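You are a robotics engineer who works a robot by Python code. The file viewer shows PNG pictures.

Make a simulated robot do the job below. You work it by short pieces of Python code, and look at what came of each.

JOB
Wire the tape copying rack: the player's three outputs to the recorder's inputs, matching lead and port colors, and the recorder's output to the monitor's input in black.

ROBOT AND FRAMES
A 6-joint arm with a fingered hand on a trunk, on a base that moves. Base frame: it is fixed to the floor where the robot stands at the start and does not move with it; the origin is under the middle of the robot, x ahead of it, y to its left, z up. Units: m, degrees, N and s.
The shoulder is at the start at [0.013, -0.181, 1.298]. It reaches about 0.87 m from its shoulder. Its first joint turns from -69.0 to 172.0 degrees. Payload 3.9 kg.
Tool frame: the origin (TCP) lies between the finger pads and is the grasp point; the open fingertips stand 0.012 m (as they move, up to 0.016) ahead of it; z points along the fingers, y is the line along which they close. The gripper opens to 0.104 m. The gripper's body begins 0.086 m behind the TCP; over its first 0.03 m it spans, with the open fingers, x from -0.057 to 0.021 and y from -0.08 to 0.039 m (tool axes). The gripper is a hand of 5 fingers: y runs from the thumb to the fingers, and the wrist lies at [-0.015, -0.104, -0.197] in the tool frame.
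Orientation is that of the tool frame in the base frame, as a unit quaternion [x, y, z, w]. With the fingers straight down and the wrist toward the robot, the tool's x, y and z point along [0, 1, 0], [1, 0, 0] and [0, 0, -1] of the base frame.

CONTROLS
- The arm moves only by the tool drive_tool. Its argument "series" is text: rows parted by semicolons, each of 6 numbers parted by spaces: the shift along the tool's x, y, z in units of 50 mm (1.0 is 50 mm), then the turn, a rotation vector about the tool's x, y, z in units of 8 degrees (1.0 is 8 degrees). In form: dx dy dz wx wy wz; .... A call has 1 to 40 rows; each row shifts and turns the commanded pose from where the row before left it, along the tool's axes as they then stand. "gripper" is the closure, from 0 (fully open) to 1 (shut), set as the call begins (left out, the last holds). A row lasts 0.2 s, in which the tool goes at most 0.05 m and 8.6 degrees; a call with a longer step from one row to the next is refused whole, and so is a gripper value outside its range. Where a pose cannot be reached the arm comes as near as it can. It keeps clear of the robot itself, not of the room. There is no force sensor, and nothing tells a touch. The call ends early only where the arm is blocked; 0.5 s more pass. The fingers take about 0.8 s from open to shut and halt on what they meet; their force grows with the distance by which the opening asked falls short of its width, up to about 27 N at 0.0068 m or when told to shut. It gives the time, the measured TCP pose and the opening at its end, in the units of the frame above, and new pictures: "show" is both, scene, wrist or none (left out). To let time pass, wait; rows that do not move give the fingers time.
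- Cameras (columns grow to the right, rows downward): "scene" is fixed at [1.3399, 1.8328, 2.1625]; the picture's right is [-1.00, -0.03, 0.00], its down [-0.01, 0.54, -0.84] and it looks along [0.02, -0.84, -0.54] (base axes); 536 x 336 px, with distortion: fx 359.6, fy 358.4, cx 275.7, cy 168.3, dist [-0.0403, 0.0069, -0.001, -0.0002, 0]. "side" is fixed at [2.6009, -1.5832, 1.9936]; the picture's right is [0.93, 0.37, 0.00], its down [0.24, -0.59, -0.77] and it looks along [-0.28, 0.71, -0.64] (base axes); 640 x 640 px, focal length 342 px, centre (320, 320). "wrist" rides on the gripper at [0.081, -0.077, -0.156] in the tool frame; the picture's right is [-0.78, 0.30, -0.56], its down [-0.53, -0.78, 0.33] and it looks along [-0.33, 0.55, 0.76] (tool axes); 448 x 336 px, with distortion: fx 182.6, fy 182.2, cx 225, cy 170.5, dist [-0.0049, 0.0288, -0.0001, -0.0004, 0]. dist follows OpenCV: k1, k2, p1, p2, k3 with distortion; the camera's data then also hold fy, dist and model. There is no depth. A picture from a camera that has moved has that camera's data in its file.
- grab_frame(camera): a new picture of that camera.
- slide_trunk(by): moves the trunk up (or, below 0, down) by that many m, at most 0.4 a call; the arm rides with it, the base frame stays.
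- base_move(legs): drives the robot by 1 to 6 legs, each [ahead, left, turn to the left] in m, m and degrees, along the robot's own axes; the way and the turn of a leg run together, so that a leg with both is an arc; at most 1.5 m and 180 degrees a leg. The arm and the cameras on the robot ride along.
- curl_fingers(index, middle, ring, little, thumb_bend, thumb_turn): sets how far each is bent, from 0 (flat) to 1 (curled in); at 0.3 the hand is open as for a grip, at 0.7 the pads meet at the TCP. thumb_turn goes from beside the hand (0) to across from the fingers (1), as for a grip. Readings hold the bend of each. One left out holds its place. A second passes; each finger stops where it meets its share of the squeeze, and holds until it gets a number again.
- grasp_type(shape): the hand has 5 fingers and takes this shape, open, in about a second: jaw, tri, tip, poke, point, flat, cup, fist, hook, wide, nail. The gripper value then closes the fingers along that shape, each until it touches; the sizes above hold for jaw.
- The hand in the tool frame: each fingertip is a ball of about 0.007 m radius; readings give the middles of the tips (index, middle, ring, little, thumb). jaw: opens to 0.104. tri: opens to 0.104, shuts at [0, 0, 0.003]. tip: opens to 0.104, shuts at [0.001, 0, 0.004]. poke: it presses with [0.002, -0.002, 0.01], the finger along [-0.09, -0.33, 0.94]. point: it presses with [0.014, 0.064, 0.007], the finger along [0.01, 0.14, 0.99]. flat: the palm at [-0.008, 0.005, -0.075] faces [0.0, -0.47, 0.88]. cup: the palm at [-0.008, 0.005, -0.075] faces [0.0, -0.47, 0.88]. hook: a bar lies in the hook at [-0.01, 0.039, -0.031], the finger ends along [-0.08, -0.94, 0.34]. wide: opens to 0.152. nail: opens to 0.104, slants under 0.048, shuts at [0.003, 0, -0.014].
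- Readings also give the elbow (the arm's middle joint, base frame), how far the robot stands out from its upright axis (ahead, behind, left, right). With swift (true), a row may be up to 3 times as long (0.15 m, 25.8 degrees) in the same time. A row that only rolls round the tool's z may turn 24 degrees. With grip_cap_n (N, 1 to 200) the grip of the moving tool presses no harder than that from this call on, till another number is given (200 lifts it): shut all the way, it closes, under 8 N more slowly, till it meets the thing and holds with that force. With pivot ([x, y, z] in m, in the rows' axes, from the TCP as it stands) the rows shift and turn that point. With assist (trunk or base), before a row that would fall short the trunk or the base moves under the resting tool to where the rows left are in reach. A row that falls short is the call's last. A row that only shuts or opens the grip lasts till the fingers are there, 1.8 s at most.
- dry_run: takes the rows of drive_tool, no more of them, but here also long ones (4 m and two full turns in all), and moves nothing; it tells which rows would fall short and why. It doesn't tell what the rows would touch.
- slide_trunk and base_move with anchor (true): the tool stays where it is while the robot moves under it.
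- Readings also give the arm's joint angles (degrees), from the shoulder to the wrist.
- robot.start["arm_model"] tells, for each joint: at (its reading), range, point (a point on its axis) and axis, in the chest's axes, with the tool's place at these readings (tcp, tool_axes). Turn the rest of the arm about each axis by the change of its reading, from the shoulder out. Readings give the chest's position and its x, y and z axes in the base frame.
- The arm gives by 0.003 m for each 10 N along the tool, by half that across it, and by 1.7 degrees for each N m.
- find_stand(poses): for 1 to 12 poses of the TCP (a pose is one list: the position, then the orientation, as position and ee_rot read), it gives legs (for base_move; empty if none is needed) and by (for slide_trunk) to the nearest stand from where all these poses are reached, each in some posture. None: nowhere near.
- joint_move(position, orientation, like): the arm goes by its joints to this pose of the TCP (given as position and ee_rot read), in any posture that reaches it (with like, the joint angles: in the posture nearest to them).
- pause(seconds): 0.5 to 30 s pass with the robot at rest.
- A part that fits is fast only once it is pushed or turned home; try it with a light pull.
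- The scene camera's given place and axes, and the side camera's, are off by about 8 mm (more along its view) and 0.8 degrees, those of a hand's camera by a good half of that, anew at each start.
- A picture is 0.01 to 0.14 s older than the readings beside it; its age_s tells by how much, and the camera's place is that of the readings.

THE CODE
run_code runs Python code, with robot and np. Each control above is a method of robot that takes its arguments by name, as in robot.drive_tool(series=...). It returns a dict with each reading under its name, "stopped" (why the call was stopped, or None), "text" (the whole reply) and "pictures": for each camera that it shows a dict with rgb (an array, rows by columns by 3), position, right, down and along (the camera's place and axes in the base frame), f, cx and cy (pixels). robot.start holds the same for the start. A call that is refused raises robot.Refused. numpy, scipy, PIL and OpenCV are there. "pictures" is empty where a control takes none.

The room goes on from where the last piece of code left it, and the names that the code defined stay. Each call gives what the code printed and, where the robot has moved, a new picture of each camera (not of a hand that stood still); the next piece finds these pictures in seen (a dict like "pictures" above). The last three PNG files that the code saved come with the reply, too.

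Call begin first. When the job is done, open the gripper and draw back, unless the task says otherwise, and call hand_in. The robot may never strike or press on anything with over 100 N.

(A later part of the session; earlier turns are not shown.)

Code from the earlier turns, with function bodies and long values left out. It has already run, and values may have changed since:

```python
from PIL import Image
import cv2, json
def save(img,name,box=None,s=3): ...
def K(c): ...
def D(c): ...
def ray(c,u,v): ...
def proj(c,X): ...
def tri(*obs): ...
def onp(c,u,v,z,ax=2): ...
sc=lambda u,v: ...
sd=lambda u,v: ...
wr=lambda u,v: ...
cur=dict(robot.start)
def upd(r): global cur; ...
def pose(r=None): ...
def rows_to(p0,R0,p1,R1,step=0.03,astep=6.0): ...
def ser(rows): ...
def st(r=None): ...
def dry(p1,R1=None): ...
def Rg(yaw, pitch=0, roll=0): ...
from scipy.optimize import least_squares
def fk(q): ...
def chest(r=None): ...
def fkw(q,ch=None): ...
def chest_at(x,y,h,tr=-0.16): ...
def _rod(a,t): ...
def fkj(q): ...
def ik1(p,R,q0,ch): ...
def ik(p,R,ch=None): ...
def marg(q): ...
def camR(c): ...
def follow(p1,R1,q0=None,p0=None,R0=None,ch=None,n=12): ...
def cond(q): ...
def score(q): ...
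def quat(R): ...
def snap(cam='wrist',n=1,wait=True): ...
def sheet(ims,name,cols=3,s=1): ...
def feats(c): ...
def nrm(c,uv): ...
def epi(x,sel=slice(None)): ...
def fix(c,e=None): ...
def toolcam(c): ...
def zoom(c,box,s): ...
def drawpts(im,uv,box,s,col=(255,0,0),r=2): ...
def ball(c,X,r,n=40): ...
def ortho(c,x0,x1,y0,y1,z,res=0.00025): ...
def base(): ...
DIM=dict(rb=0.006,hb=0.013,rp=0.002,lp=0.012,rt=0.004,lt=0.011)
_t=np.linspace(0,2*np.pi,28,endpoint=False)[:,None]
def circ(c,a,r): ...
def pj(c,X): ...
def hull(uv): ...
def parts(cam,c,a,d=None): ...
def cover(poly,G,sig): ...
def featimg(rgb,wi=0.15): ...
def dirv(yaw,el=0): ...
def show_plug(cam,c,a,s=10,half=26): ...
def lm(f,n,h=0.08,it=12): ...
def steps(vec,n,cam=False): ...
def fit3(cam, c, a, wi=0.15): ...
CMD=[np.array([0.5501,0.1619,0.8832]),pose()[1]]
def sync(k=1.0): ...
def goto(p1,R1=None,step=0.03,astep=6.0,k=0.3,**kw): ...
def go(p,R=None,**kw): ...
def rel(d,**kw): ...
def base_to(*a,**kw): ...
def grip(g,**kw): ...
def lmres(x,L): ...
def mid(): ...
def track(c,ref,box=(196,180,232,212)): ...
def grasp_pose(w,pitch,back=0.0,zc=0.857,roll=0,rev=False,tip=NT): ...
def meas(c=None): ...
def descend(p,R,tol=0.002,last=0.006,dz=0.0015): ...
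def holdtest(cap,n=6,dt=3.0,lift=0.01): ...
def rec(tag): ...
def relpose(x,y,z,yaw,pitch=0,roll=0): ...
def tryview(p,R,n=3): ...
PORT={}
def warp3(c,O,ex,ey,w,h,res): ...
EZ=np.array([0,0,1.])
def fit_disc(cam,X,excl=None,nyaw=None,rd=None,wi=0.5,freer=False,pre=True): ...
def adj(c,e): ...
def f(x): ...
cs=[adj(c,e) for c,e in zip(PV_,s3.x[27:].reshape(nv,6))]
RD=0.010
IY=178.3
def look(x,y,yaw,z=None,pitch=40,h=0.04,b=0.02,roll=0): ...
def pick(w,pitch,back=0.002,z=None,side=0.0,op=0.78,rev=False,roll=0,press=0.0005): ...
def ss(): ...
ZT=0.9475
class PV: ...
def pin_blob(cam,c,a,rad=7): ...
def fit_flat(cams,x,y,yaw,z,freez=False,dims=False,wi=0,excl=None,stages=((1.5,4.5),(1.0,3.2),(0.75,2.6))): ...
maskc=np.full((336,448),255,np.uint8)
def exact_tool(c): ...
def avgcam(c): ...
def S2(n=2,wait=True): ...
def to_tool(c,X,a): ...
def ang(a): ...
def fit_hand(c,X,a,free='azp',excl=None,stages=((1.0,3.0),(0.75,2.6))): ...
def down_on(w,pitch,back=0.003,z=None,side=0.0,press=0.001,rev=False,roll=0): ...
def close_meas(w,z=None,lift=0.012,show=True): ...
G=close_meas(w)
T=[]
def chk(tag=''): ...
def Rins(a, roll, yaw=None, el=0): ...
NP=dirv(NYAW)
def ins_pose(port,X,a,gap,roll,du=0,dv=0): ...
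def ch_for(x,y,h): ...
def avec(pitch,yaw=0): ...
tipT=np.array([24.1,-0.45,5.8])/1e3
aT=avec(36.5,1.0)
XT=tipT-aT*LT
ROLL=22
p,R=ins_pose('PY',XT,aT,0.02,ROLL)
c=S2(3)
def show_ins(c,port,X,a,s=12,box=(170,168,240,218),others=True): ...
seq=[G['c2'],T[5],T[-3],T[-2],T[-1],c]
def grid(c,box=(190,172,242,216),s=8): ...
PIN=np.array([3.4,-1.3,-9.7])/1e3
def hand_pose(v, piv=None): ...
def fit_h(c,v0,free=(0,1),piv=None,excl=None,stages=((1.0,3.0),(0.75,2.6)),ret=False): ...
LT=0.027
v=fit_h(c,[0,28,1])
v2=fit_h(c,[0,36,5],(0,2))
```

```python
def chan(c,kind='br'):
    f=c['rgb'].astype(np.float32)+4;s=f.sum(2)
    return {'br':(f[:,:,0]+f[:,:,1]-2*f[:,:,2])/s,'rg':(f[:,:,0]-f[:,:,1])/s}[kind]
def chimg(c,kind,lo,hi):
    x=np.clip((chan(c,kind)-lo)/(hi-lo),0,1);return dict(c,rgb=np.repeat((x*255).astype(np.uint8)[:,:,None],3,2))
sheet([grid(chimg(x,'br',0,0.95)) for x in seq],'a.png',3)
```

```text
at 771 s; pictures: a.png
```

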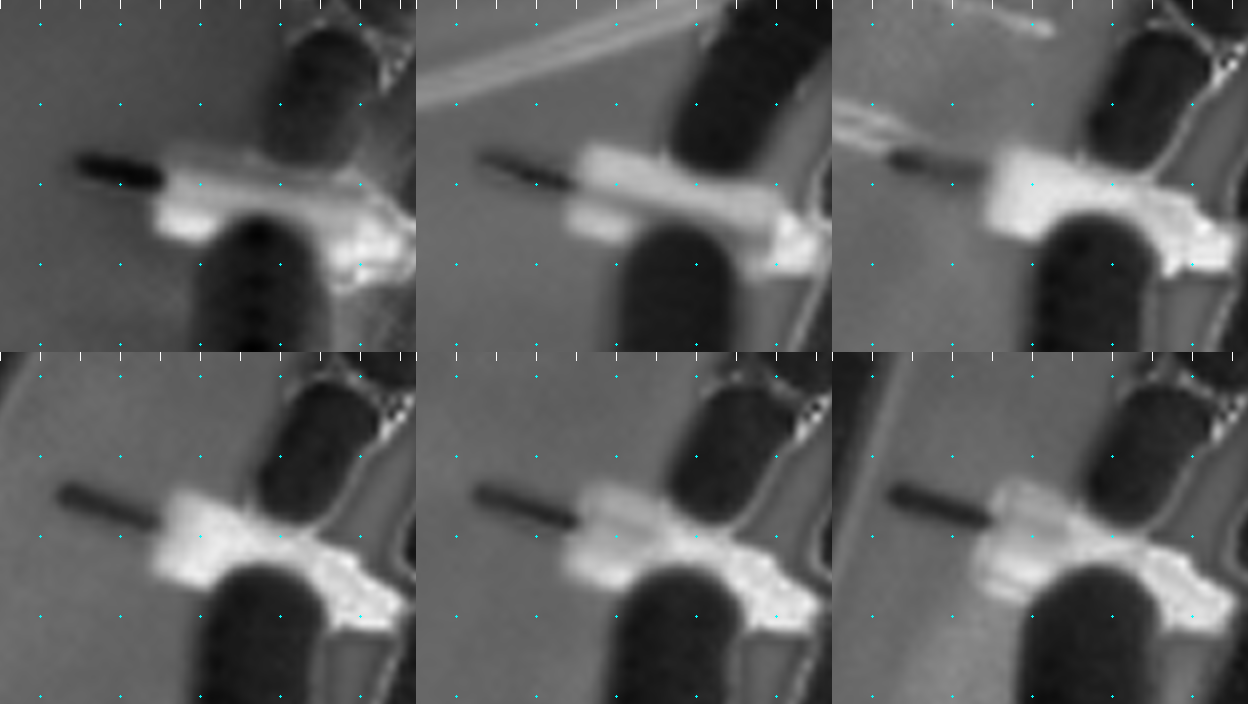

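```python
EYP=np.cross(EZ,NP)
def on_panel(c,u,v,ref):
    oo,d=ray(c,u,v);return oo+d*((ref-oo)@NP)/(d@NP)
for k,(u,v) in dict(IY=(98,297),IW=(122,263.5),IR=(140.5,236)).items():
    X=fit_disc(cs[0],on_panel(cs[0],u,v,PORT['PY']));u,v=pj(cs[0],X)[0];Y=on_panel(cs[0],u,v,PORT['PY']);print(k,Y,(Y-PORT['PY'])@EYP)
    PORT[k]=PORT['PY']+EYP*((Y-PORT['PY'])@EYP)
def locate(c,keys,excl=None,verbose=False):
    ob=[]
    for k in keys:
        u,v=pj(c,PORT[k])[0]
        if not(6<u<440 and 6<v<328) or maskc[int(v),int(u)]==0: continue
        try: X=fit_disc(c,PORT[k],excl=maskc if excl is None else excl,pre=True,wi=0.4)
        except Exception: continue
        uv=pj(c,X)[0]
        if np.linalg.norm(uv-[u,v])<4: ob.append((k,uv))
    def f(x):
        cc=adj(c,x/1e3);return np.r_[np.concatenate([(pj(cc,PORT[k])[0]-uv)/0.15 for k,uv in ob]),x[:3]/0.6,x[3:]/1.5]
    x=least_squares(f,np.zeros(6),loss='soft_l1').x
    if verbose: print('corr',x.round(2),{k:(pj(adj(c,x/1e3),PORT[k])[0]-uv).round(2).tolist() for k,uv in ob})
    return adj(c,x/1e3)
def solve_tip(uv,v0,free=(0,1),piv=None,c_=None):
    tc=toolcam(c_ or c);v=np.array(v0,float)
    def un(w):
        u=v.copy();u[list(free)]=w;return u
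    def f(w):
        X,a=hand_pose(un(w),piv);return pj(tc,X+a*LT)[0]-uv
    return un(least_squares(f,v[list(free)]).x)
for uv in ([197.6,190.0],[197.6,190.5]):
    print(solve_tip(uv,[0,30,1]),solve_tip(uv,[0,36,1],(0,2)),solve_tip(uv,[-0.5,30,1],(1,2)))
cl=locate(c,['IW','IR','PY','PW','PR','RY'],verbose=True)
v=solve_tip([197.6,190.3],[0,30,1.5]);print(v)
Image.fromarray(show_ins(cl,'PY',*hand_pose(v))).save('a.png')
```

```text
IY [0.9201 0.0294 0.896 ] -0.14785672876406583
IW [0.9211 0.0651 0.8961] -0.11216178763522082
IR [0.9222 0.1012 0.8964] -0.07610502565959464
[ 0.592  30.2175  1.    ] [ 1.4374 36.      3.7089] [-0.5    19.5299 -4.0351]
[ 0.6594 32.6252  1.    ] [ 1.1788 36.      2.5887] [-0.5    19.9582 -4.9557]
corr [ 1.24 -0.02  0.86  0.98 -0.44  0.09] {'IW': [-0.04, -0.06], 'IR': [0.08, 0.11], 'PY': [0.0, 0.16], 'PW': [-0.07, -0.07], 'PR': [0.08, -0.01], 'RY': [-0.01, -0.07]}
[ 0.7659 32.7215  1.5   ]
at 771 s; pictures: a.png
```

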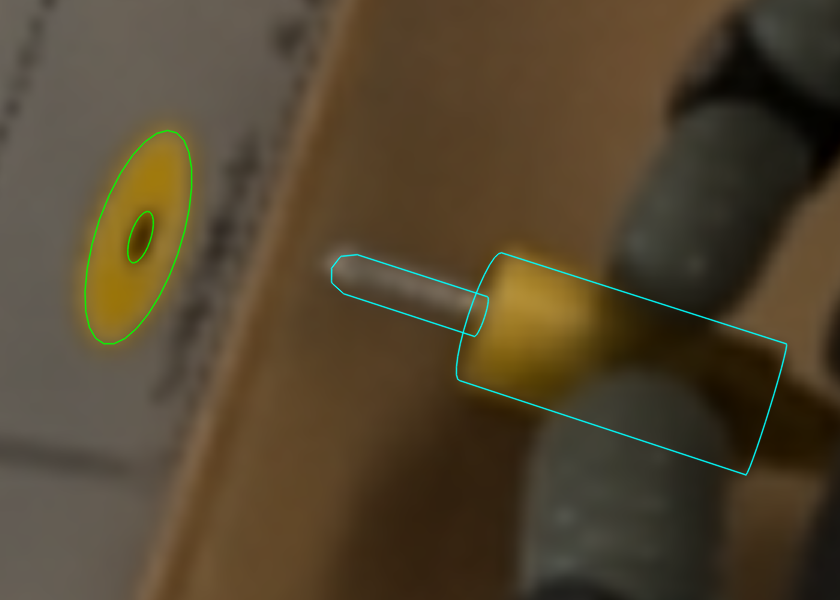

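```python
KEYS=['IW','IR','PY','PW','PR','RY']
def tip_err(cl,port,X,a):
    p,R=exact_tool(cl);d=p+R@(X+a*LT)-PORT[port]
    return np.array([d@NP,d@EYP,d[2]])*1e3
def mv(g=0,u=0,v=0,step=0.002): return rel((NP*g+EYP*u+EZ*v)/1e3,step=step)
def reorient(X,a,roll):
    R=Rins(a,roll);tip=CMD[0]+CMD[1]@(X+a*LT);go(tip-R@(X+a*LT),R,step=0.003,astep=1.5,k=0)
def servo(port,X,a,gap,du=0,dv=0,n=3,keys=None,tol=0.35):
    for i in range(n+1):
        cl=locate(S2(2),keys or KEYS);e=tip_err(cl,port,X,a);print('tip gap,u,v',e.round(2))
        d=np.array([gap,du,dv])-e
        if i==n or np.abs(d).max()<tol:break
        mv(*d)
    return cl
XT,aT=hand_pose(v);reorient(XT,aT,ROLL)
cl=servo('PY',XT,aT,8,n=1);cl=servo('PY',XT,aT,3.0,keys=['IW','IR','PW','PR','RY'])
Image.fromarray(show_ins(cl,'PY',XT,aT,s=18,box=(180,172,226,208))).save('a.png');Image.fromarray(zoom(cl,(180,172,226,208),18)).save('b.png')
```

```text
tip gap,u,v [19.17  2.03  1.55]
tip gap,u,v [7.69 0.54 0.37]
tip gap,u,v [7.8  0.55 0.33]
tip gap,u,v [ 2.72  0.17 -0.31]
at 777 s; pictures: scene, wrist, side, a.png, b.png
```

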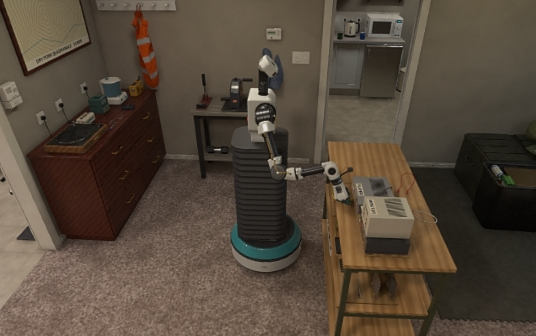

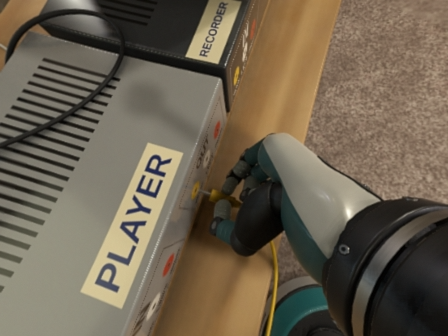

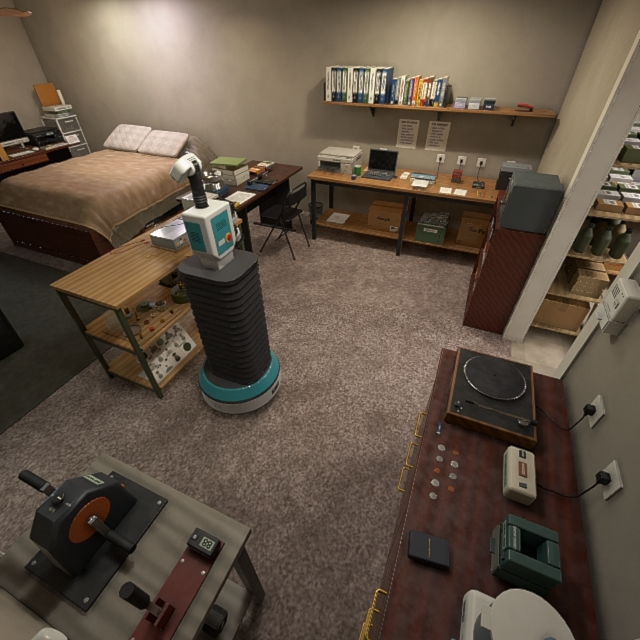

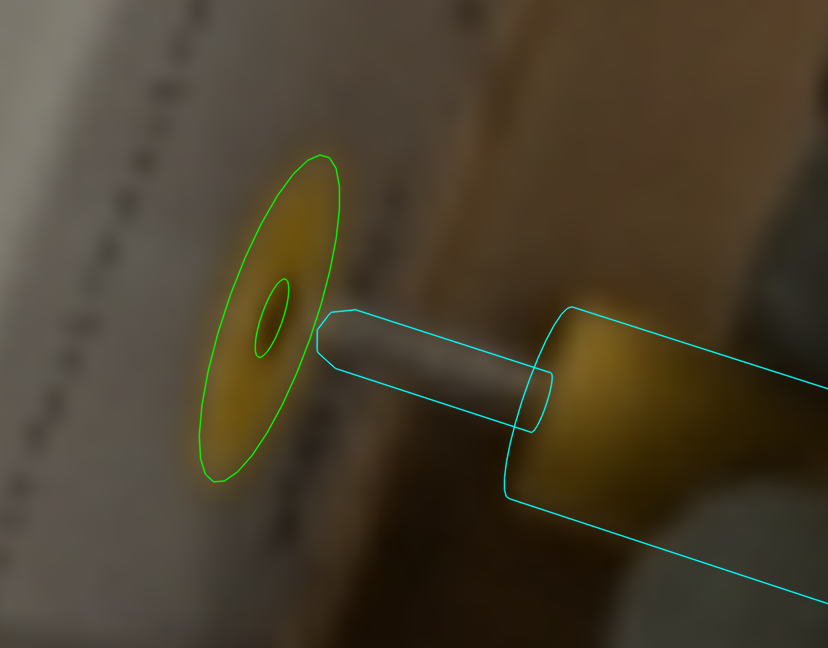

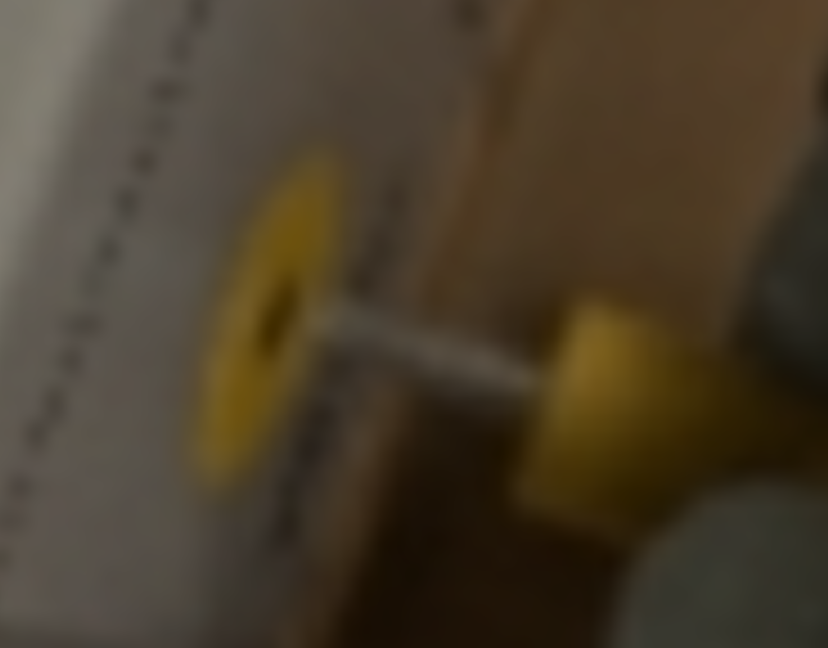

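```python
def boost(im,g=1.8): return (255*np.clip(im/255.*g,0,1)**0.85).astype(np.uint8)
def shift(ca,cb,box=(206,184,220,202)):
    # sub-pixel shift of the plug's front between two pictures
    A=cv2.GaussianBlur(ca['rgb'].astype(np.float32),(0,0),0.6);B=cv2.GaussianBlur(cb['rgb'].astype(np.float32),(0,0),0.6)
    x0,y0,x1,y1=box;s=10;za=zoom(dict(rgb=A),box,s);zb=zoom(dict(rgb=B),(x0-4,y0-4,x1+4,y1+4),s)
    m=cv2.matchTemplate(zb,za,cv2.TM_CCOEFF_NORMED);j,i=np.unravel_index(m.argmax(),m.shape);return np.array([i/s-4,j/s-4]),m.max()
def creep(port,X,a,n,dg=1.0,keys=None,ref=None,du=0,dv=0,stop=1.2):
    out=[]
    for i in range(n):
        mv(-dg,du if i==0 else 0,dv if i==0 else 0);cl=locate(S2(2),keys);out.append(cl)
        sh,q=shift(ref,cl);print('hand gap,u,v',tip_err(cl,port,X,a).round(2),'plug shift px',sh.round(2),round(q,2),cur['gripper_width'])
        if np.abs(sh).max()>stop:break
    return out
def strip(cs,name='a.png',box=(184,174,226,206),s=9,cols=3,g=1.8): sheet([boost(zoom(c,box,s),g) for c in cs],name,cols)
K2=['IW','IR','PW','PR','RY'];ref=cl
out=creep('PY',XT,aT,6,1.0,K2,ref,du=-0.3);strip(out)
```

```text
hand gap,u,v [ 2.15 -0.95 -0.14] plug shift px [0. 0.] 1.0 0.005
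hand gap,u,v [0.97 0.13 0.29] plug shift px [0. 0.] 0.99 0.005
hand gap,u,v [-0.16 -0.85  0.71] plug shift px [0.1 0. ] 0.99 0.005
hand gap,u,v [-0.66  0.22  1.01] plug shift px [0.2 0. ] 0.98 0.005
hand gap,u,v [-1.12 -0.56  0.87] plug shift px [0.6 0. ] 0.97 0.005
hand gap,u,v [-2.71 -0.58  0.6 ] plug shift px [1.3 0.9] 0.78 0.0055
at 784 s; pictures: scene, wrist, side, a.png
```

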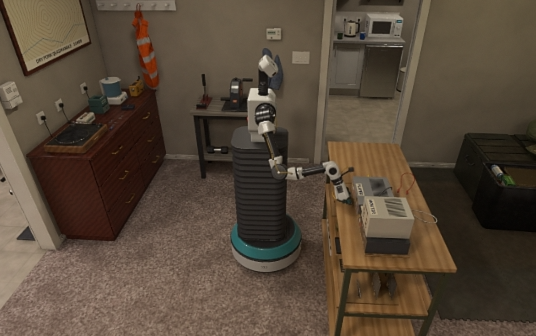

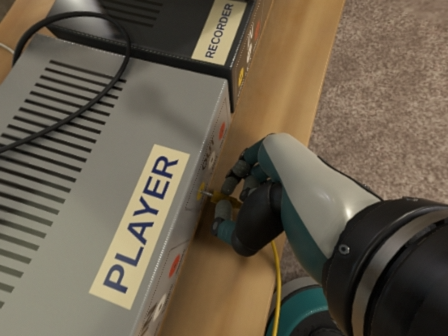

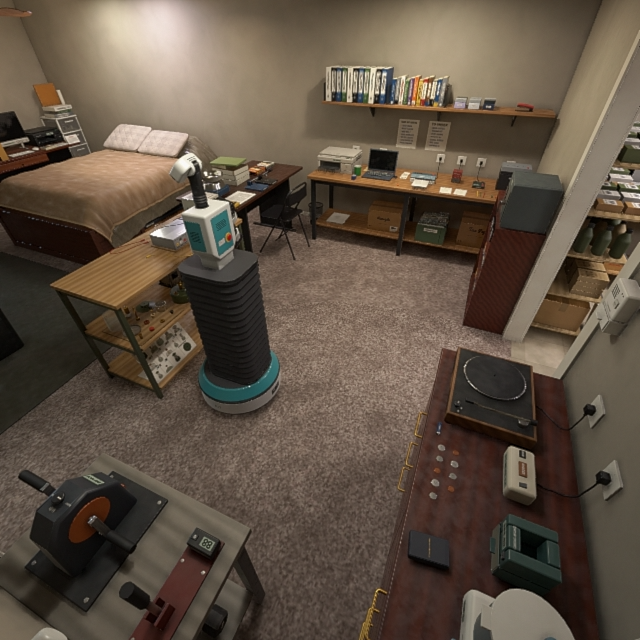

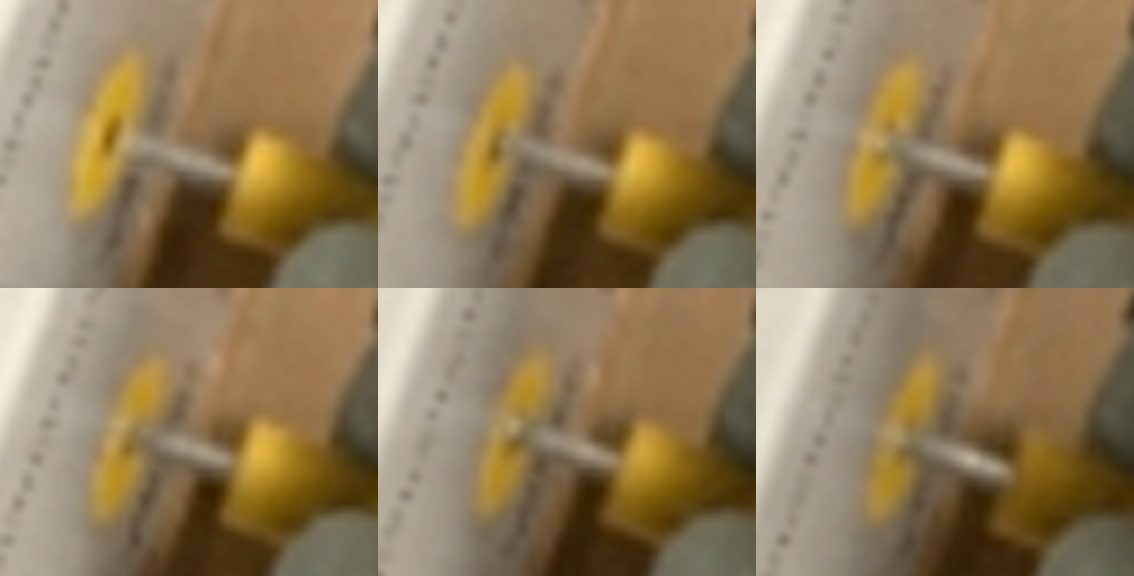

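```python
cpush=out[-1];mv(5);cl=locate(S2(3),K2);print(tip_err(cl,'PY',XT,aT).round(2),shift(ref,cl),cur['gripper_width'],cur['fingertips'][0],cur['fingertips'][4])
sheet([boost(grid(x,(190,172,242,216),11)) for x in (ref,out[3],cpush,cl)],'a.png',2)
```

```text
[ 2.8  -0.12  0.43] (array([0.6, 1.2]), np.float32(0.79482913)) 0.0055 [0.0037, 0.0082, -0.0129] [0.0026, -0.0131, -0.0154]
at 785 s; pictures: scene, wrist, side, a.png
```

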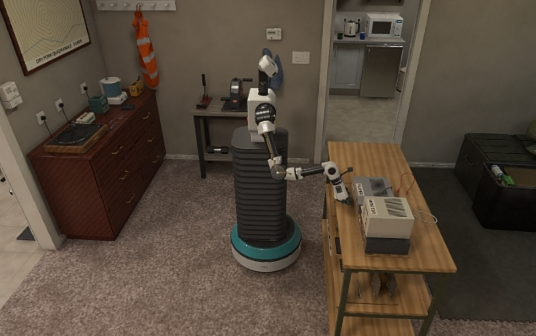

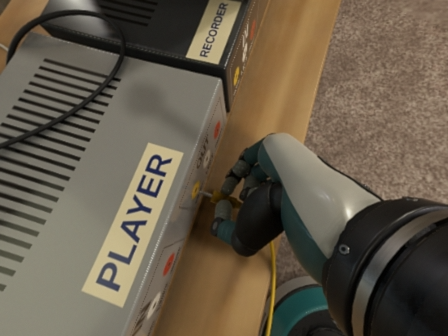

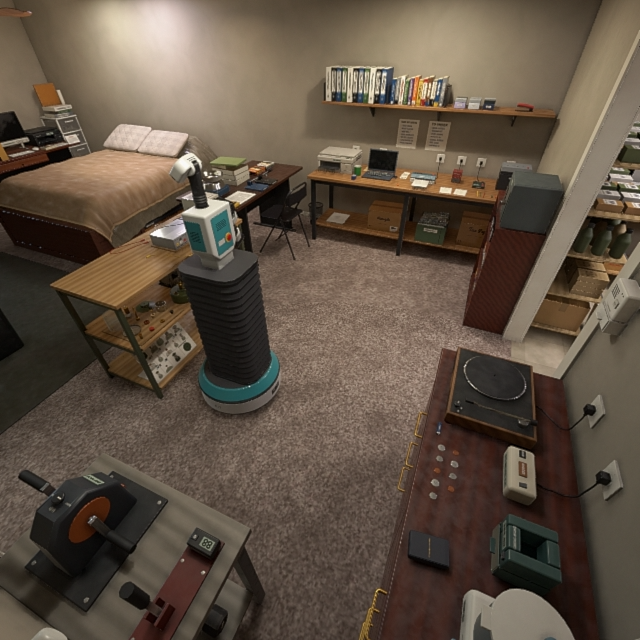

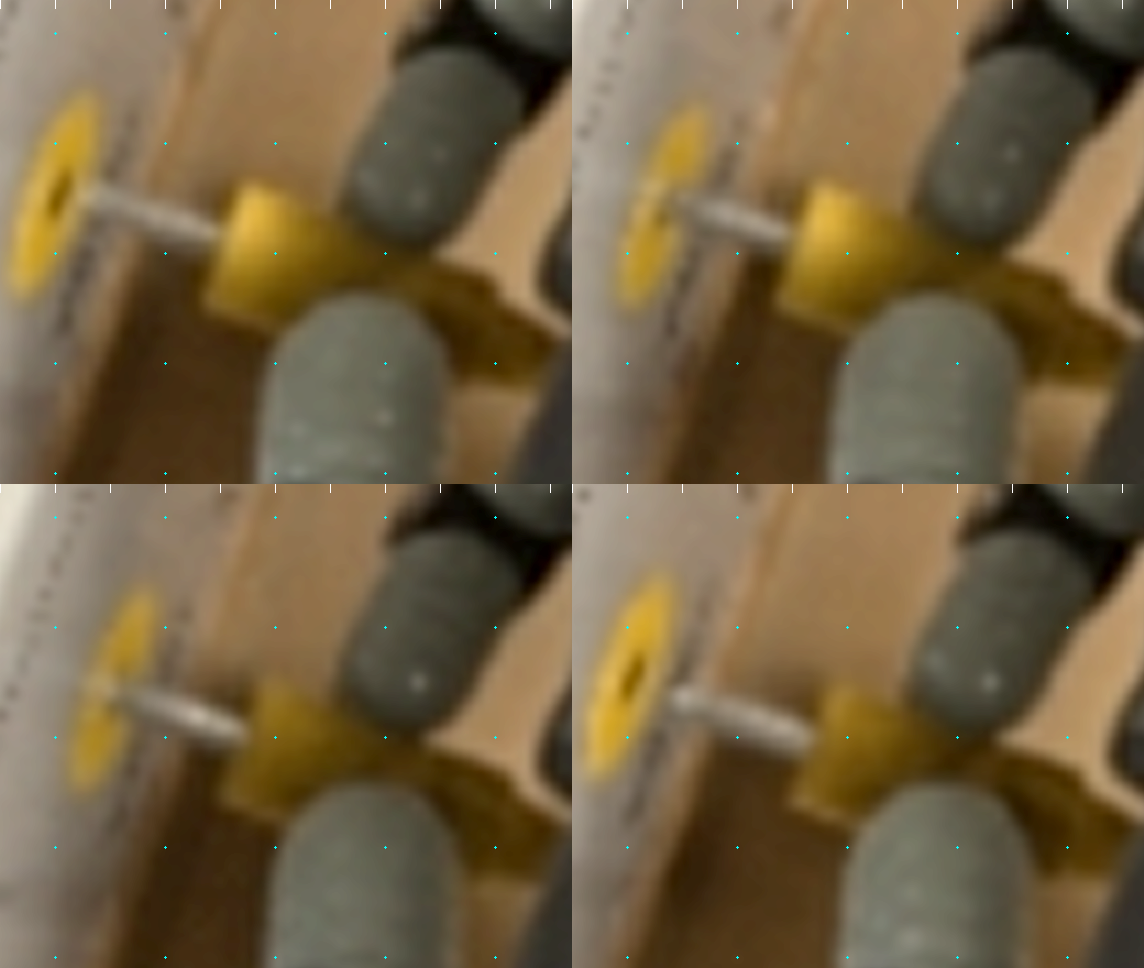

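```python
def plane_z(ca,cb,x0,x1,y0,y1,zs):
    sc=[]
    for z in zs:
        A=cv2.cvtColor(ortho(ca,x0,x1,y0,y1,z,0.0005),cv2.COLOR_RGB2GRAY).astype(float);B=cv2.cvtColor(ortho(cb,x0,x1,y0,y1,z,0.0005),cv2.COLOR_RGB2GRAY).astype(float)
        sc.append(np.corrcoef(A.ravel(),B.ravel())[0,1])
    return zs[int(np.argmax(sc))],max(sc)
zs=np.arange(0.938,0.948,0.0002)
for ca,cb in ((cs[0],cl),(cs[1],cl),(cs[0],cs[1]),(cs[2],cl)): print(plane_z(ca,cb,0.875,0.918,0.135,0.205,zs))
sheet([warp3(cs[i],PORT['PY']+EZ*0.01,EYP,EZ,0.06,0.1,0.0002)[:500,:300] for i in (0,1,2)],'a.png',3)
```

```text
(np.float64(0.9423999999999995), np.float64(0.9615957101363786))
(np.float64(0.9421999999999995), np.float64(0.9673612183775212))
(np.float64(0.9415999999999995), np.float64(0.9918672283214033))
(np.float64(0.9423999999999995), np.float64(0.9366090575548573))
at 785 s; pictures: a.png
```

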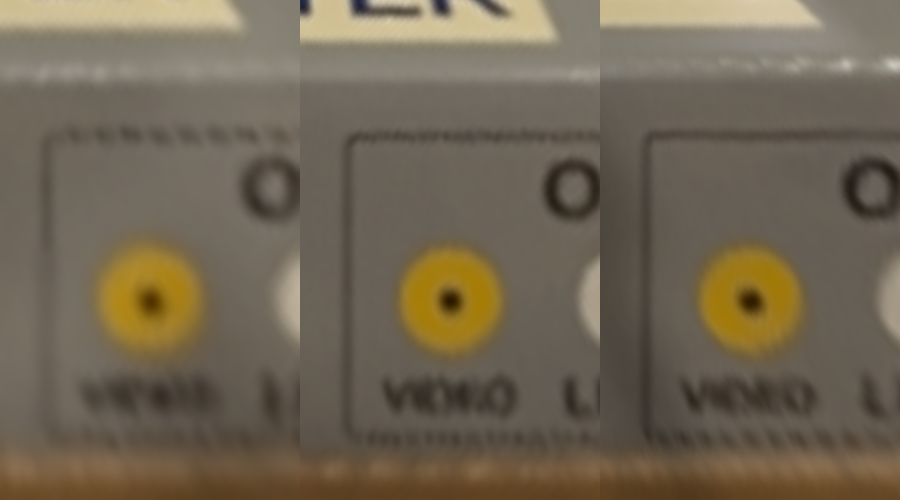

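```python
mv(8);grip(1.0,grip_cap_n=9);upd(robot.pause(seconds=2))
mv(0,0,56,step=0.008);mv(-19,0,0,step=0.005)
def pintip(c,guess,ax=(0.96,0.28),dark=False):
    pass
GA=[];r0=S2(3)
for i in range(12):
    cc=S2(2);GA.append(cc);sh,q=shift(r0,cc,(197,185,209,197));sh2,q2=shift(r0,cc)
    e=tip_err(cc,'PY',XT,aT);print(i,'tip model z over top',round(e[2]-46-1.8,2),'gap',e[0].round(1),'pin',sh.round(2),round(q,2),'body',sh2.round(2))
    if i>1 and np.abs(sh).max()>0.55: break
    mv(0,0,-1.0)
strip(GA,box=(188,178,224,204),s=9,cols=4,g=1.2)
```

```text
0 tip model z over top 9.5 gap -11.3 pin [0. 0.] 1.0 body [0. 0.]
1 tip model z over top 8.57 gap -10.4 pin [-0.3 -0.1] 1.0 body [-0.1  0. ]
2 tip model z over top 6.78 gap -10.2 pin [-0.9 -0.3] 0.99 body [-0.2  0. ]
at 796 s; pictures: scene, wrist, side, a.png
```

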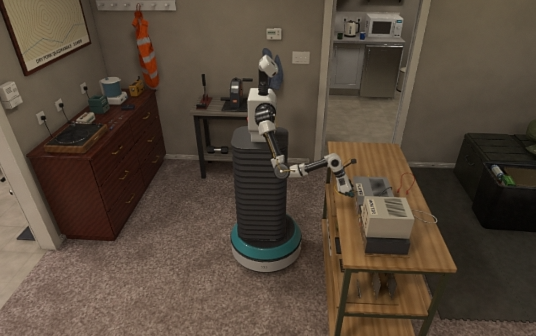

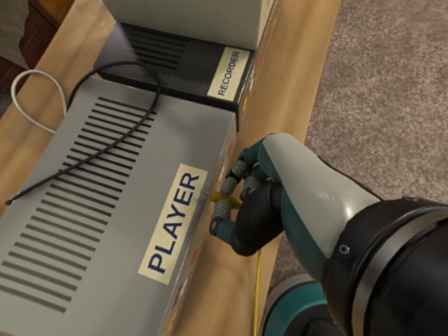

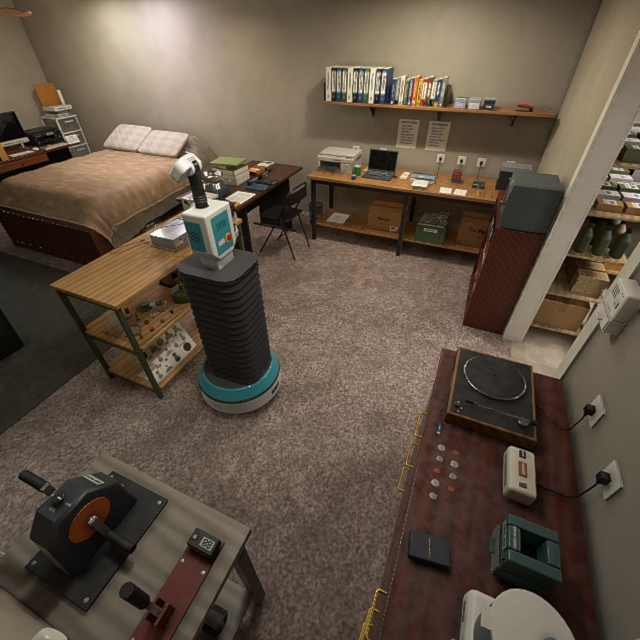

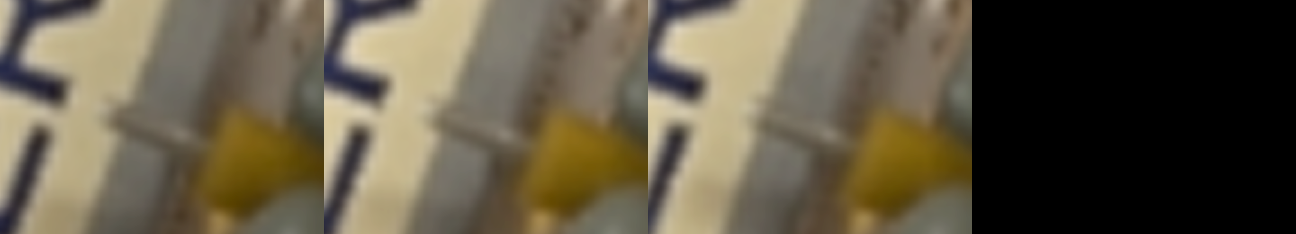

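```python
def cfeat(c,col):
    f=cv2.GaussianBlur(c['rgb'].astype(np.float32),(0,0),0.5)+6;s=f.sum(2)
    if col=='Y': return np.clip((f[:,:,0]+f[:,:,1]-2*f[:,:,2])/s,0.42,0.7)
    if col=='R': return np.clip((f[:,:,0]-f[:,:,1])/s,0.2,0.4)
def cshift(ca,cb,col,box=(205,184,222,202)):
    s=20;x0,y0,x1,y1=box;za=zoom(dict(rgb=cfeat(ca,col)),box,s);zb=zoom(dict(rgb=cfeat(cb,col)),(x0-4,y0-4,x1+4,y1+4),s)
    m=cv2.matchTemplate(zb,za,cv2.TM_SQDIFF);j,i=np.unravel_index(m.argmin(),m.shape);d=np.array([i/s-4,j/s-4])
    return np.array([d@[0.96,0.28],d@[0.28,-0.96]])  # (back, toward index)
for cc in GA: print(cshift(r0,cc,'Y').round(2))
mv(1,0,-2)
for i in range(12):
    cc=S2(2);GA.append(cc);sh=cshift(r0,cc,'Y')
    e=tip_err(cc,'PY',XT,aT);print(i,'tip model z over top',round(e[2]-46-1.8,2),'gap',e[0].round(1),'body',sh.round(2))
    if sh[1]>0.35: break
    mv(0,0,-1.0)
strip(GA[3:],box=(188,178,224,204),s=9,cols=4,g=1.2)
```

```text
[0.05 0.01]
[0. 0.]
[0.05 0.01]
0 tip model z over top 3.8 gap -9.5 body [0.02 0.11]
1 tip model z over top 3.89 gap -9.5 body [0.07 0.12]
2 tip model z over top 2.34 gap -9.6 body [0.03 0.06]
3 tip model z over top 0.55 gap -9.8 body [0.07 0.12]
4 tip model z over top -0.08 gap -9.5 body [-0.04  0.14]
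5 tip model z over top -0.65 gap -8.4 body [-0.14  0.12]
6 tip model z over top -1.38 gap -9.1 body [0.07 0.12]
7 tip model z over top -3.5 gap -9.6 body [0.07 0.12]
8 tip model z over top -3.42 gap -9.9 body [0.13 0.09]
9 tip model z over top -3.8 gap -8.9 body [0.13 0.09]
10 tip model z over top -4.25 gap -8.3 body [0.16 0.15]
11 tip model z over top -6.28 gap -9.8 body [0.2  0.21]
at 808 s; pictures: scene, wrist, side, a.png
```

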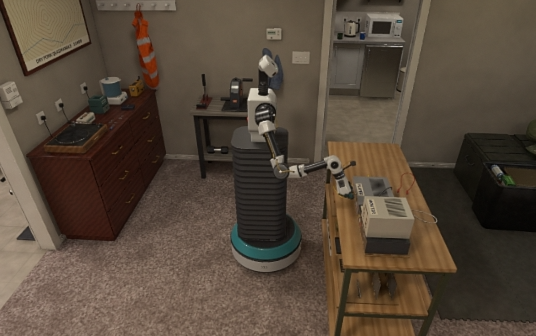

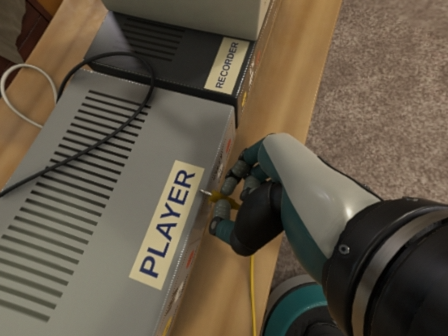

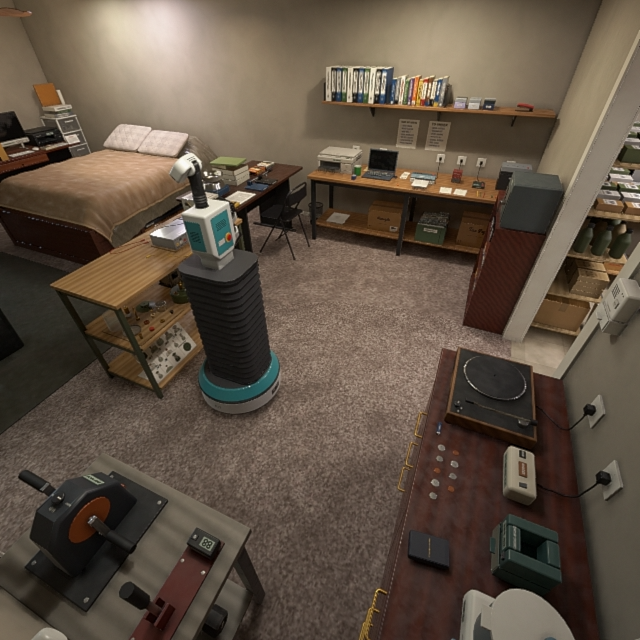

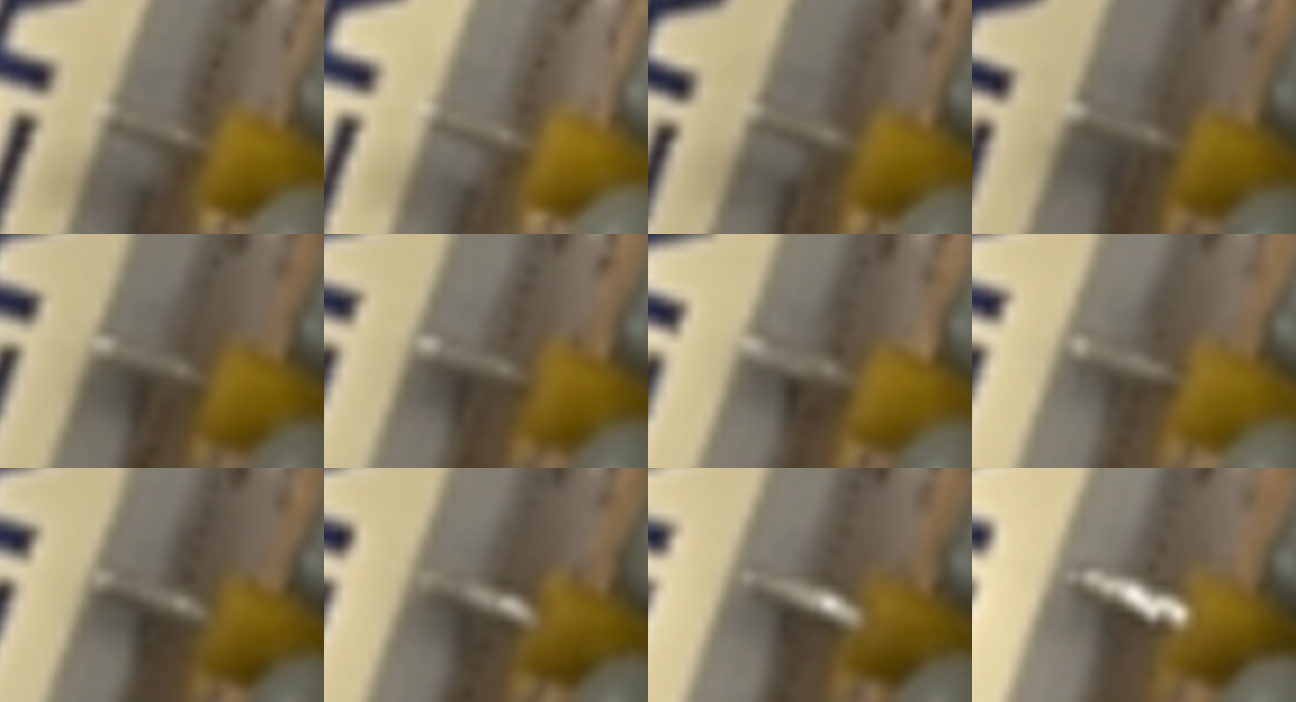

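```python
mv(0,0,5);cup=S2(3);print(tip_err(cup,'PY',XT,aT)[2]-47.8,cshift(r0,cup,'Y'))
import matplotlib;matplotlib.use('Agg');import matplotlib.pyplot as plt
fig,ax=plt.subplots(1,2,figsize=(13,6))
prof=[]
for k,cc in enumerate(GA+[cup]):
    h=tip_err(cc,'PY',XT,aT)[2]-46
    # profile along y on the top, 4..7 mm in from the edge
    ys=np.arange(-16,10,0.25);pr=[]
    for g in (-3.0,-4.0,-5.0):
        p,R=exact_tool(cc);tp=p+R@(XT+aT*LT);u0=(tp-PORT['PY'])@EYP
        X=PORT['PY']+NP*g/1e3+EZ*0.046+(ys[:,None]/1e3+u0)*EYP;uv=pj(cc,X).astype(np.float32)
        pr.append(cv2.remap(cc['rgb'].astype(np.float32).mean(2),uv[None,:,0],uv[None,:,1],cv2.INTER_CUBIC)[0])
    pr=np.mean(pr,0);pr/=pr[-12:].mean();ax[0].plot(ys,pr+0.12*k);ax[0].text(10,1+0.12*k,'%.1f'%h)
    m=ys<-0.5;prof.append((h,ys[m][np.argmin(cv2.GaussianBlur(pr[None],(0,0),3)[0][m])]))
prof=np.array(prof);ax[1].plot(prof[:,0],prof[:,1],'o');ax[1].grid();ax[0].grid();plt.savefig('a.png',dpi=80);plt.close()
```

```text
-3.029058676577037 [-0.886  0.002]
Traceback (most recent call last):
  File "code75", line 3, in <module>
    import matplotlib;matplotlib.use('Agg');import matplotlib.pyplot as plt
    ^^^^^^^^^^^^^^^^^
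ModuleNotFoundError: No module named 'matplotlib'
at 809 s; pictures: scene, wrist, side
```

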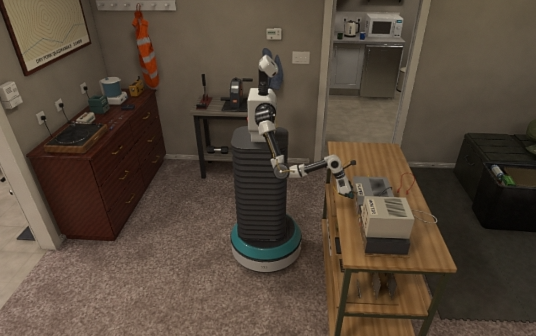

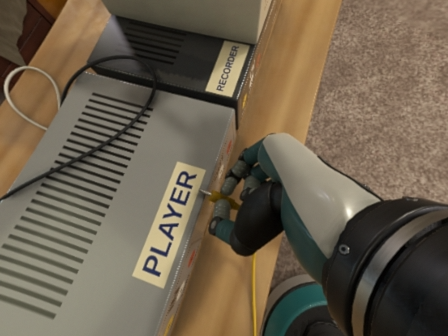

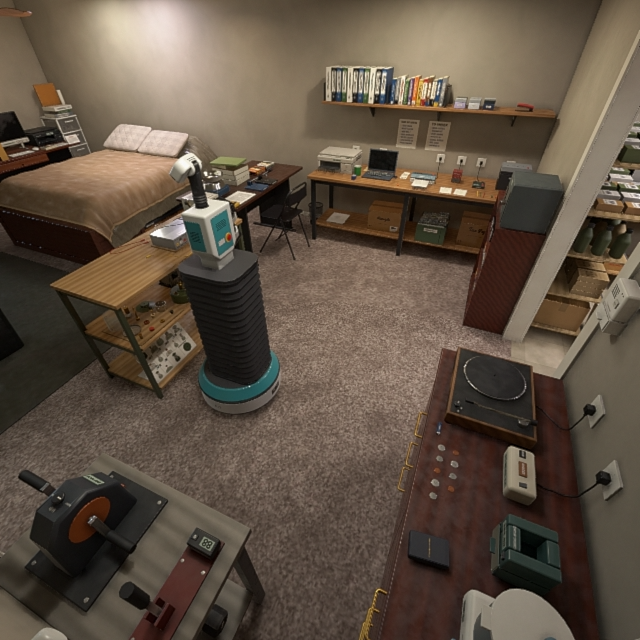

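```python
def shadow_tiles(cs_,X,a,ref='PY',top=0.046):
    tl=[]
    for cc in cs_:
        p,R=exact_tool(cc);tp=p+R@(X+a*LT);h=(tp[2]-PORT[ref][2]-top)*1e3
        O=np.r_[tp[:2],PORT[ref][2]+top]+NP*0.003-EYP*0.004
        im=warp3(cc,O,NP,EYP,0.016,0.032,0.0001)[:320,:160];im=np.clip((im.astype(float)-40)*2.2,0,255).astype(np.uint8).copy()
        cv2.putText(im,'%.1f'%h,(5,20),0,0.6,(255,0,0),2)
        for k in range(0,320,20): cv2.line(im,(150,k),(160,k),(0,255,255),1)
        tl.append(im)
    return tl
sheet(shadow_tiles(GA+[cup],XT,aT),'a.png',8)
sheet([boost(grid(x,(190,172,242,216),8),1.4) for x in (r0,GA[-1],cup)],'b.png',3)
```

```text
at 809 s; pictures: a.png, b.png
```

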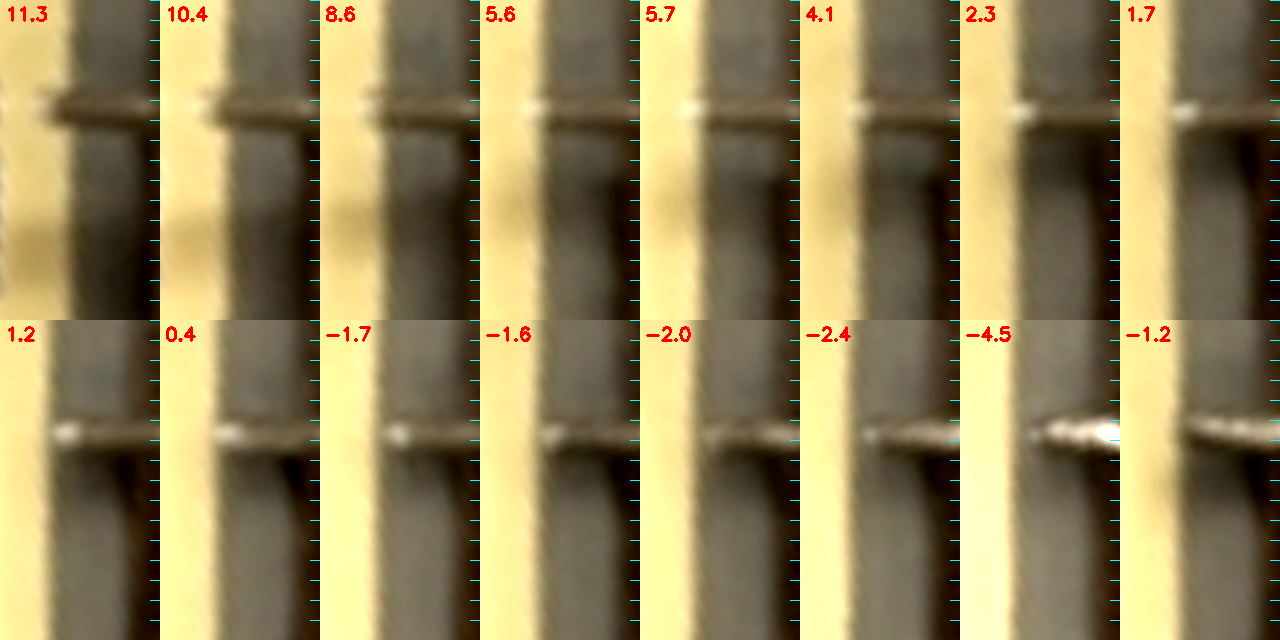

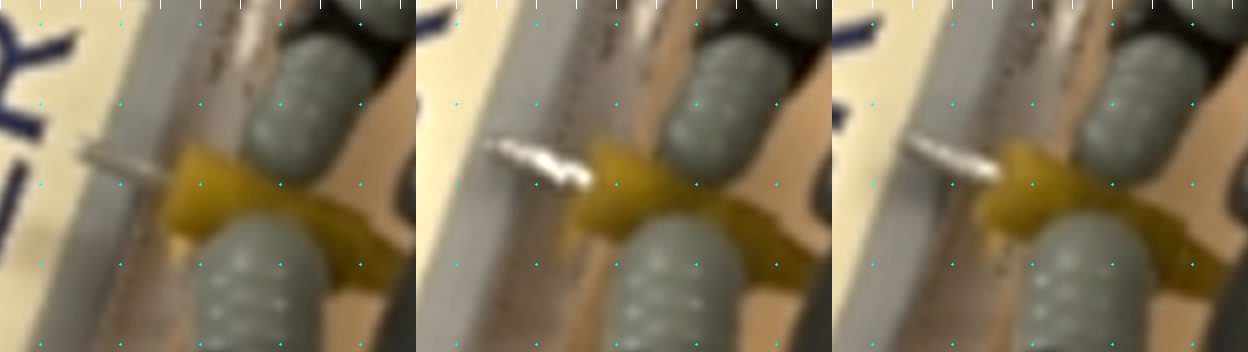

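```python
def tip3(cc,uv,ztrue):
    X=onp(cc,uv[0],uv[1],ztrue);p,R=exact_tool(cc);return R.T@(X-p)
tp=tip3(cup,(199.3,189.0),0.942+0.00495);d=tp-PIN;print(tp*1e3,ang(d/np.linalg.norm(d)),np.linalg.norm(d))
tp=tip3(r0,(199.5,190.9),0.942+0.0142);d=tp-PIN;print(tp*1e3,ang(d/np.linalg.norm(d)),np.linalg.norm(d))
mv(0,0,18,step=0.005)
def level(at,pitch=37,z=None,yaw=None):
    z=z or ZT;R=Rg(IY if yaw is None else yaw,pitch,0);p=np.array([at[0],at[1],z-0.0005])-R@PIN
    go(p+[0,0,0.018],R,step=0.005,astep=2);descend(p,R,last=0.008,tol=0.0015,dz=0.0015)
    cc=S2(3);pp,RR=exact_tool(cc);print('pinch over axis',((pp+RR@PIN)[2]-z)*1e3,cur['gripper_width']);return cc
cA=level((0.897,0.19));rel([0,0,0.006]);cB=S2(3)
sheet([boost(grid(x,(190,172,242,216),8),1.1) for x in (cup,cA,cB)],'b.png',3)
```

```text
[27.805  -1.6369 -1.4832] (np.float64(18.61), np.float64(-0.75)) 0.025753352904122725
[25.7941 -1.8724  1.5512] (np.float64(26.68), np.float64(-1.31)) 0.02506816553210442
contact, err 0.0016 above goal 0.0036
pinch over axis 3.108655456281917 0.0043
at 819 s; pictures: scene, wrist, side, b.png
```

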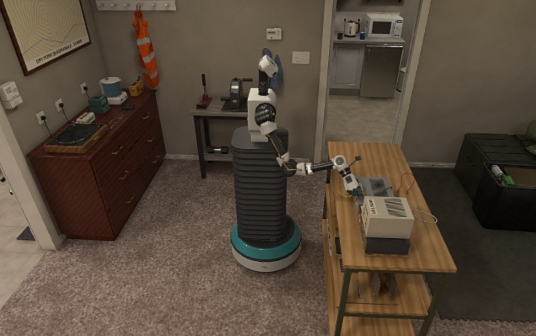

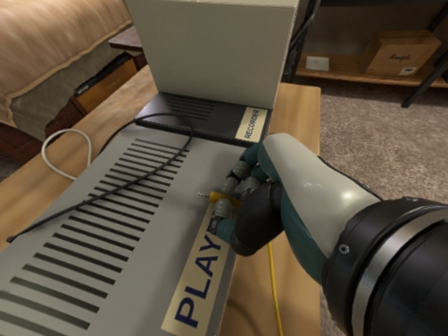

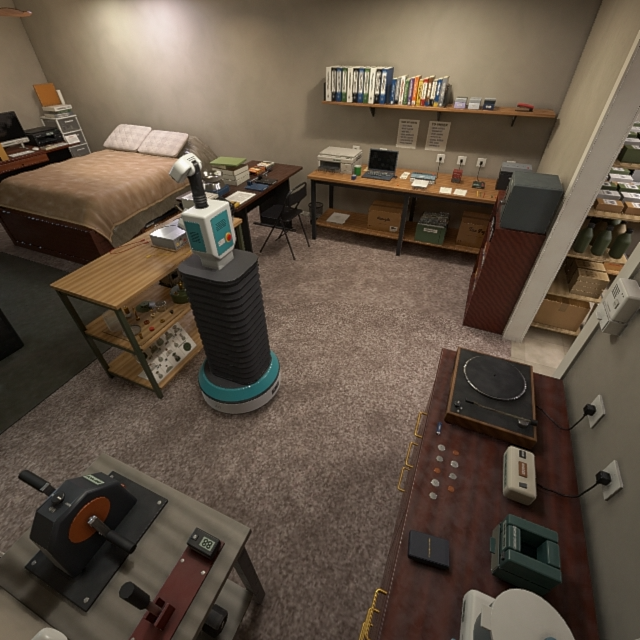

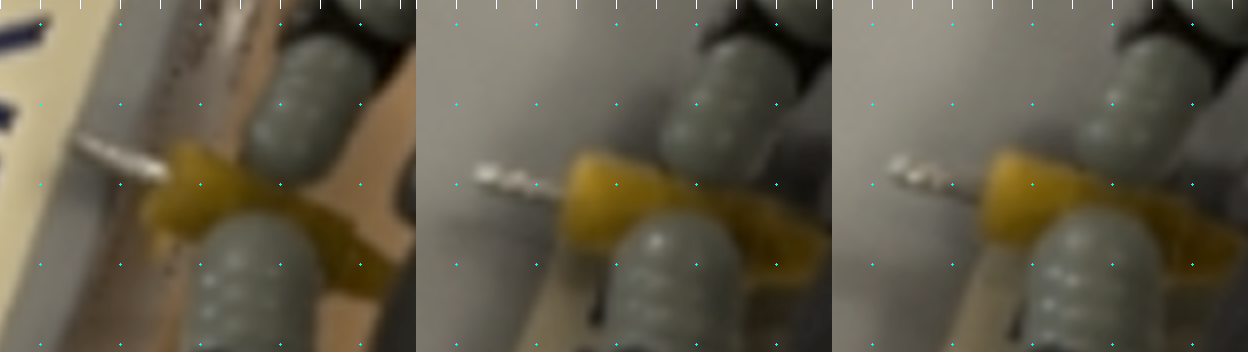

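```python
def set_tip(tp):
    d=tp-PIN;a=d/np.linalg.norm(d);return tp-a*LT,a
v=solve_tip([197.6,192.8],[0,33,-1]);print(v);XT,aT=hand_pose(v)
mv(0,0,12,step=0.004)
def gauge(X,a,roll,u=0,hs=(13,10,8,6,4.5),port='PY',top=46.0,gap=-11):
    p,R=ins_pose(port,X,a,gap/1e3,roll,du=u/1e3,dv=(top+hs[0]+12)/1e3);go(p,R,step=0.005,astep=2.5)
    out=[]
    for h in hs:
        p,R=ins_pose(port,X,a,gap/1e3,roll,du=u/1e3,dv=(top+h)/1e3);goto(p,R,step=0.004,k=0);out.append(S2(3))
    return out
GA=gauge(XT,aT,ROLL,hs=(14,12,10,8,7,6,5))
sheet(shadow_tiles(GA,XT,aT),'a.png',8)
mv(0,0,4);mv(35,step=0.005);mv(0,0,-25,step=0.005);cw=S2(4);print(cur['gripper_width'])
sheet([boost(grid(x,(190,178,226,206),16),1.3) for x in (GA[-1],cw)],'b.png',2)
```

```text
[ 0.7465 39.6239 -1.    ]
0.0031
at 836 s; pictures: scene, wrist, side, a.png, b.png
```

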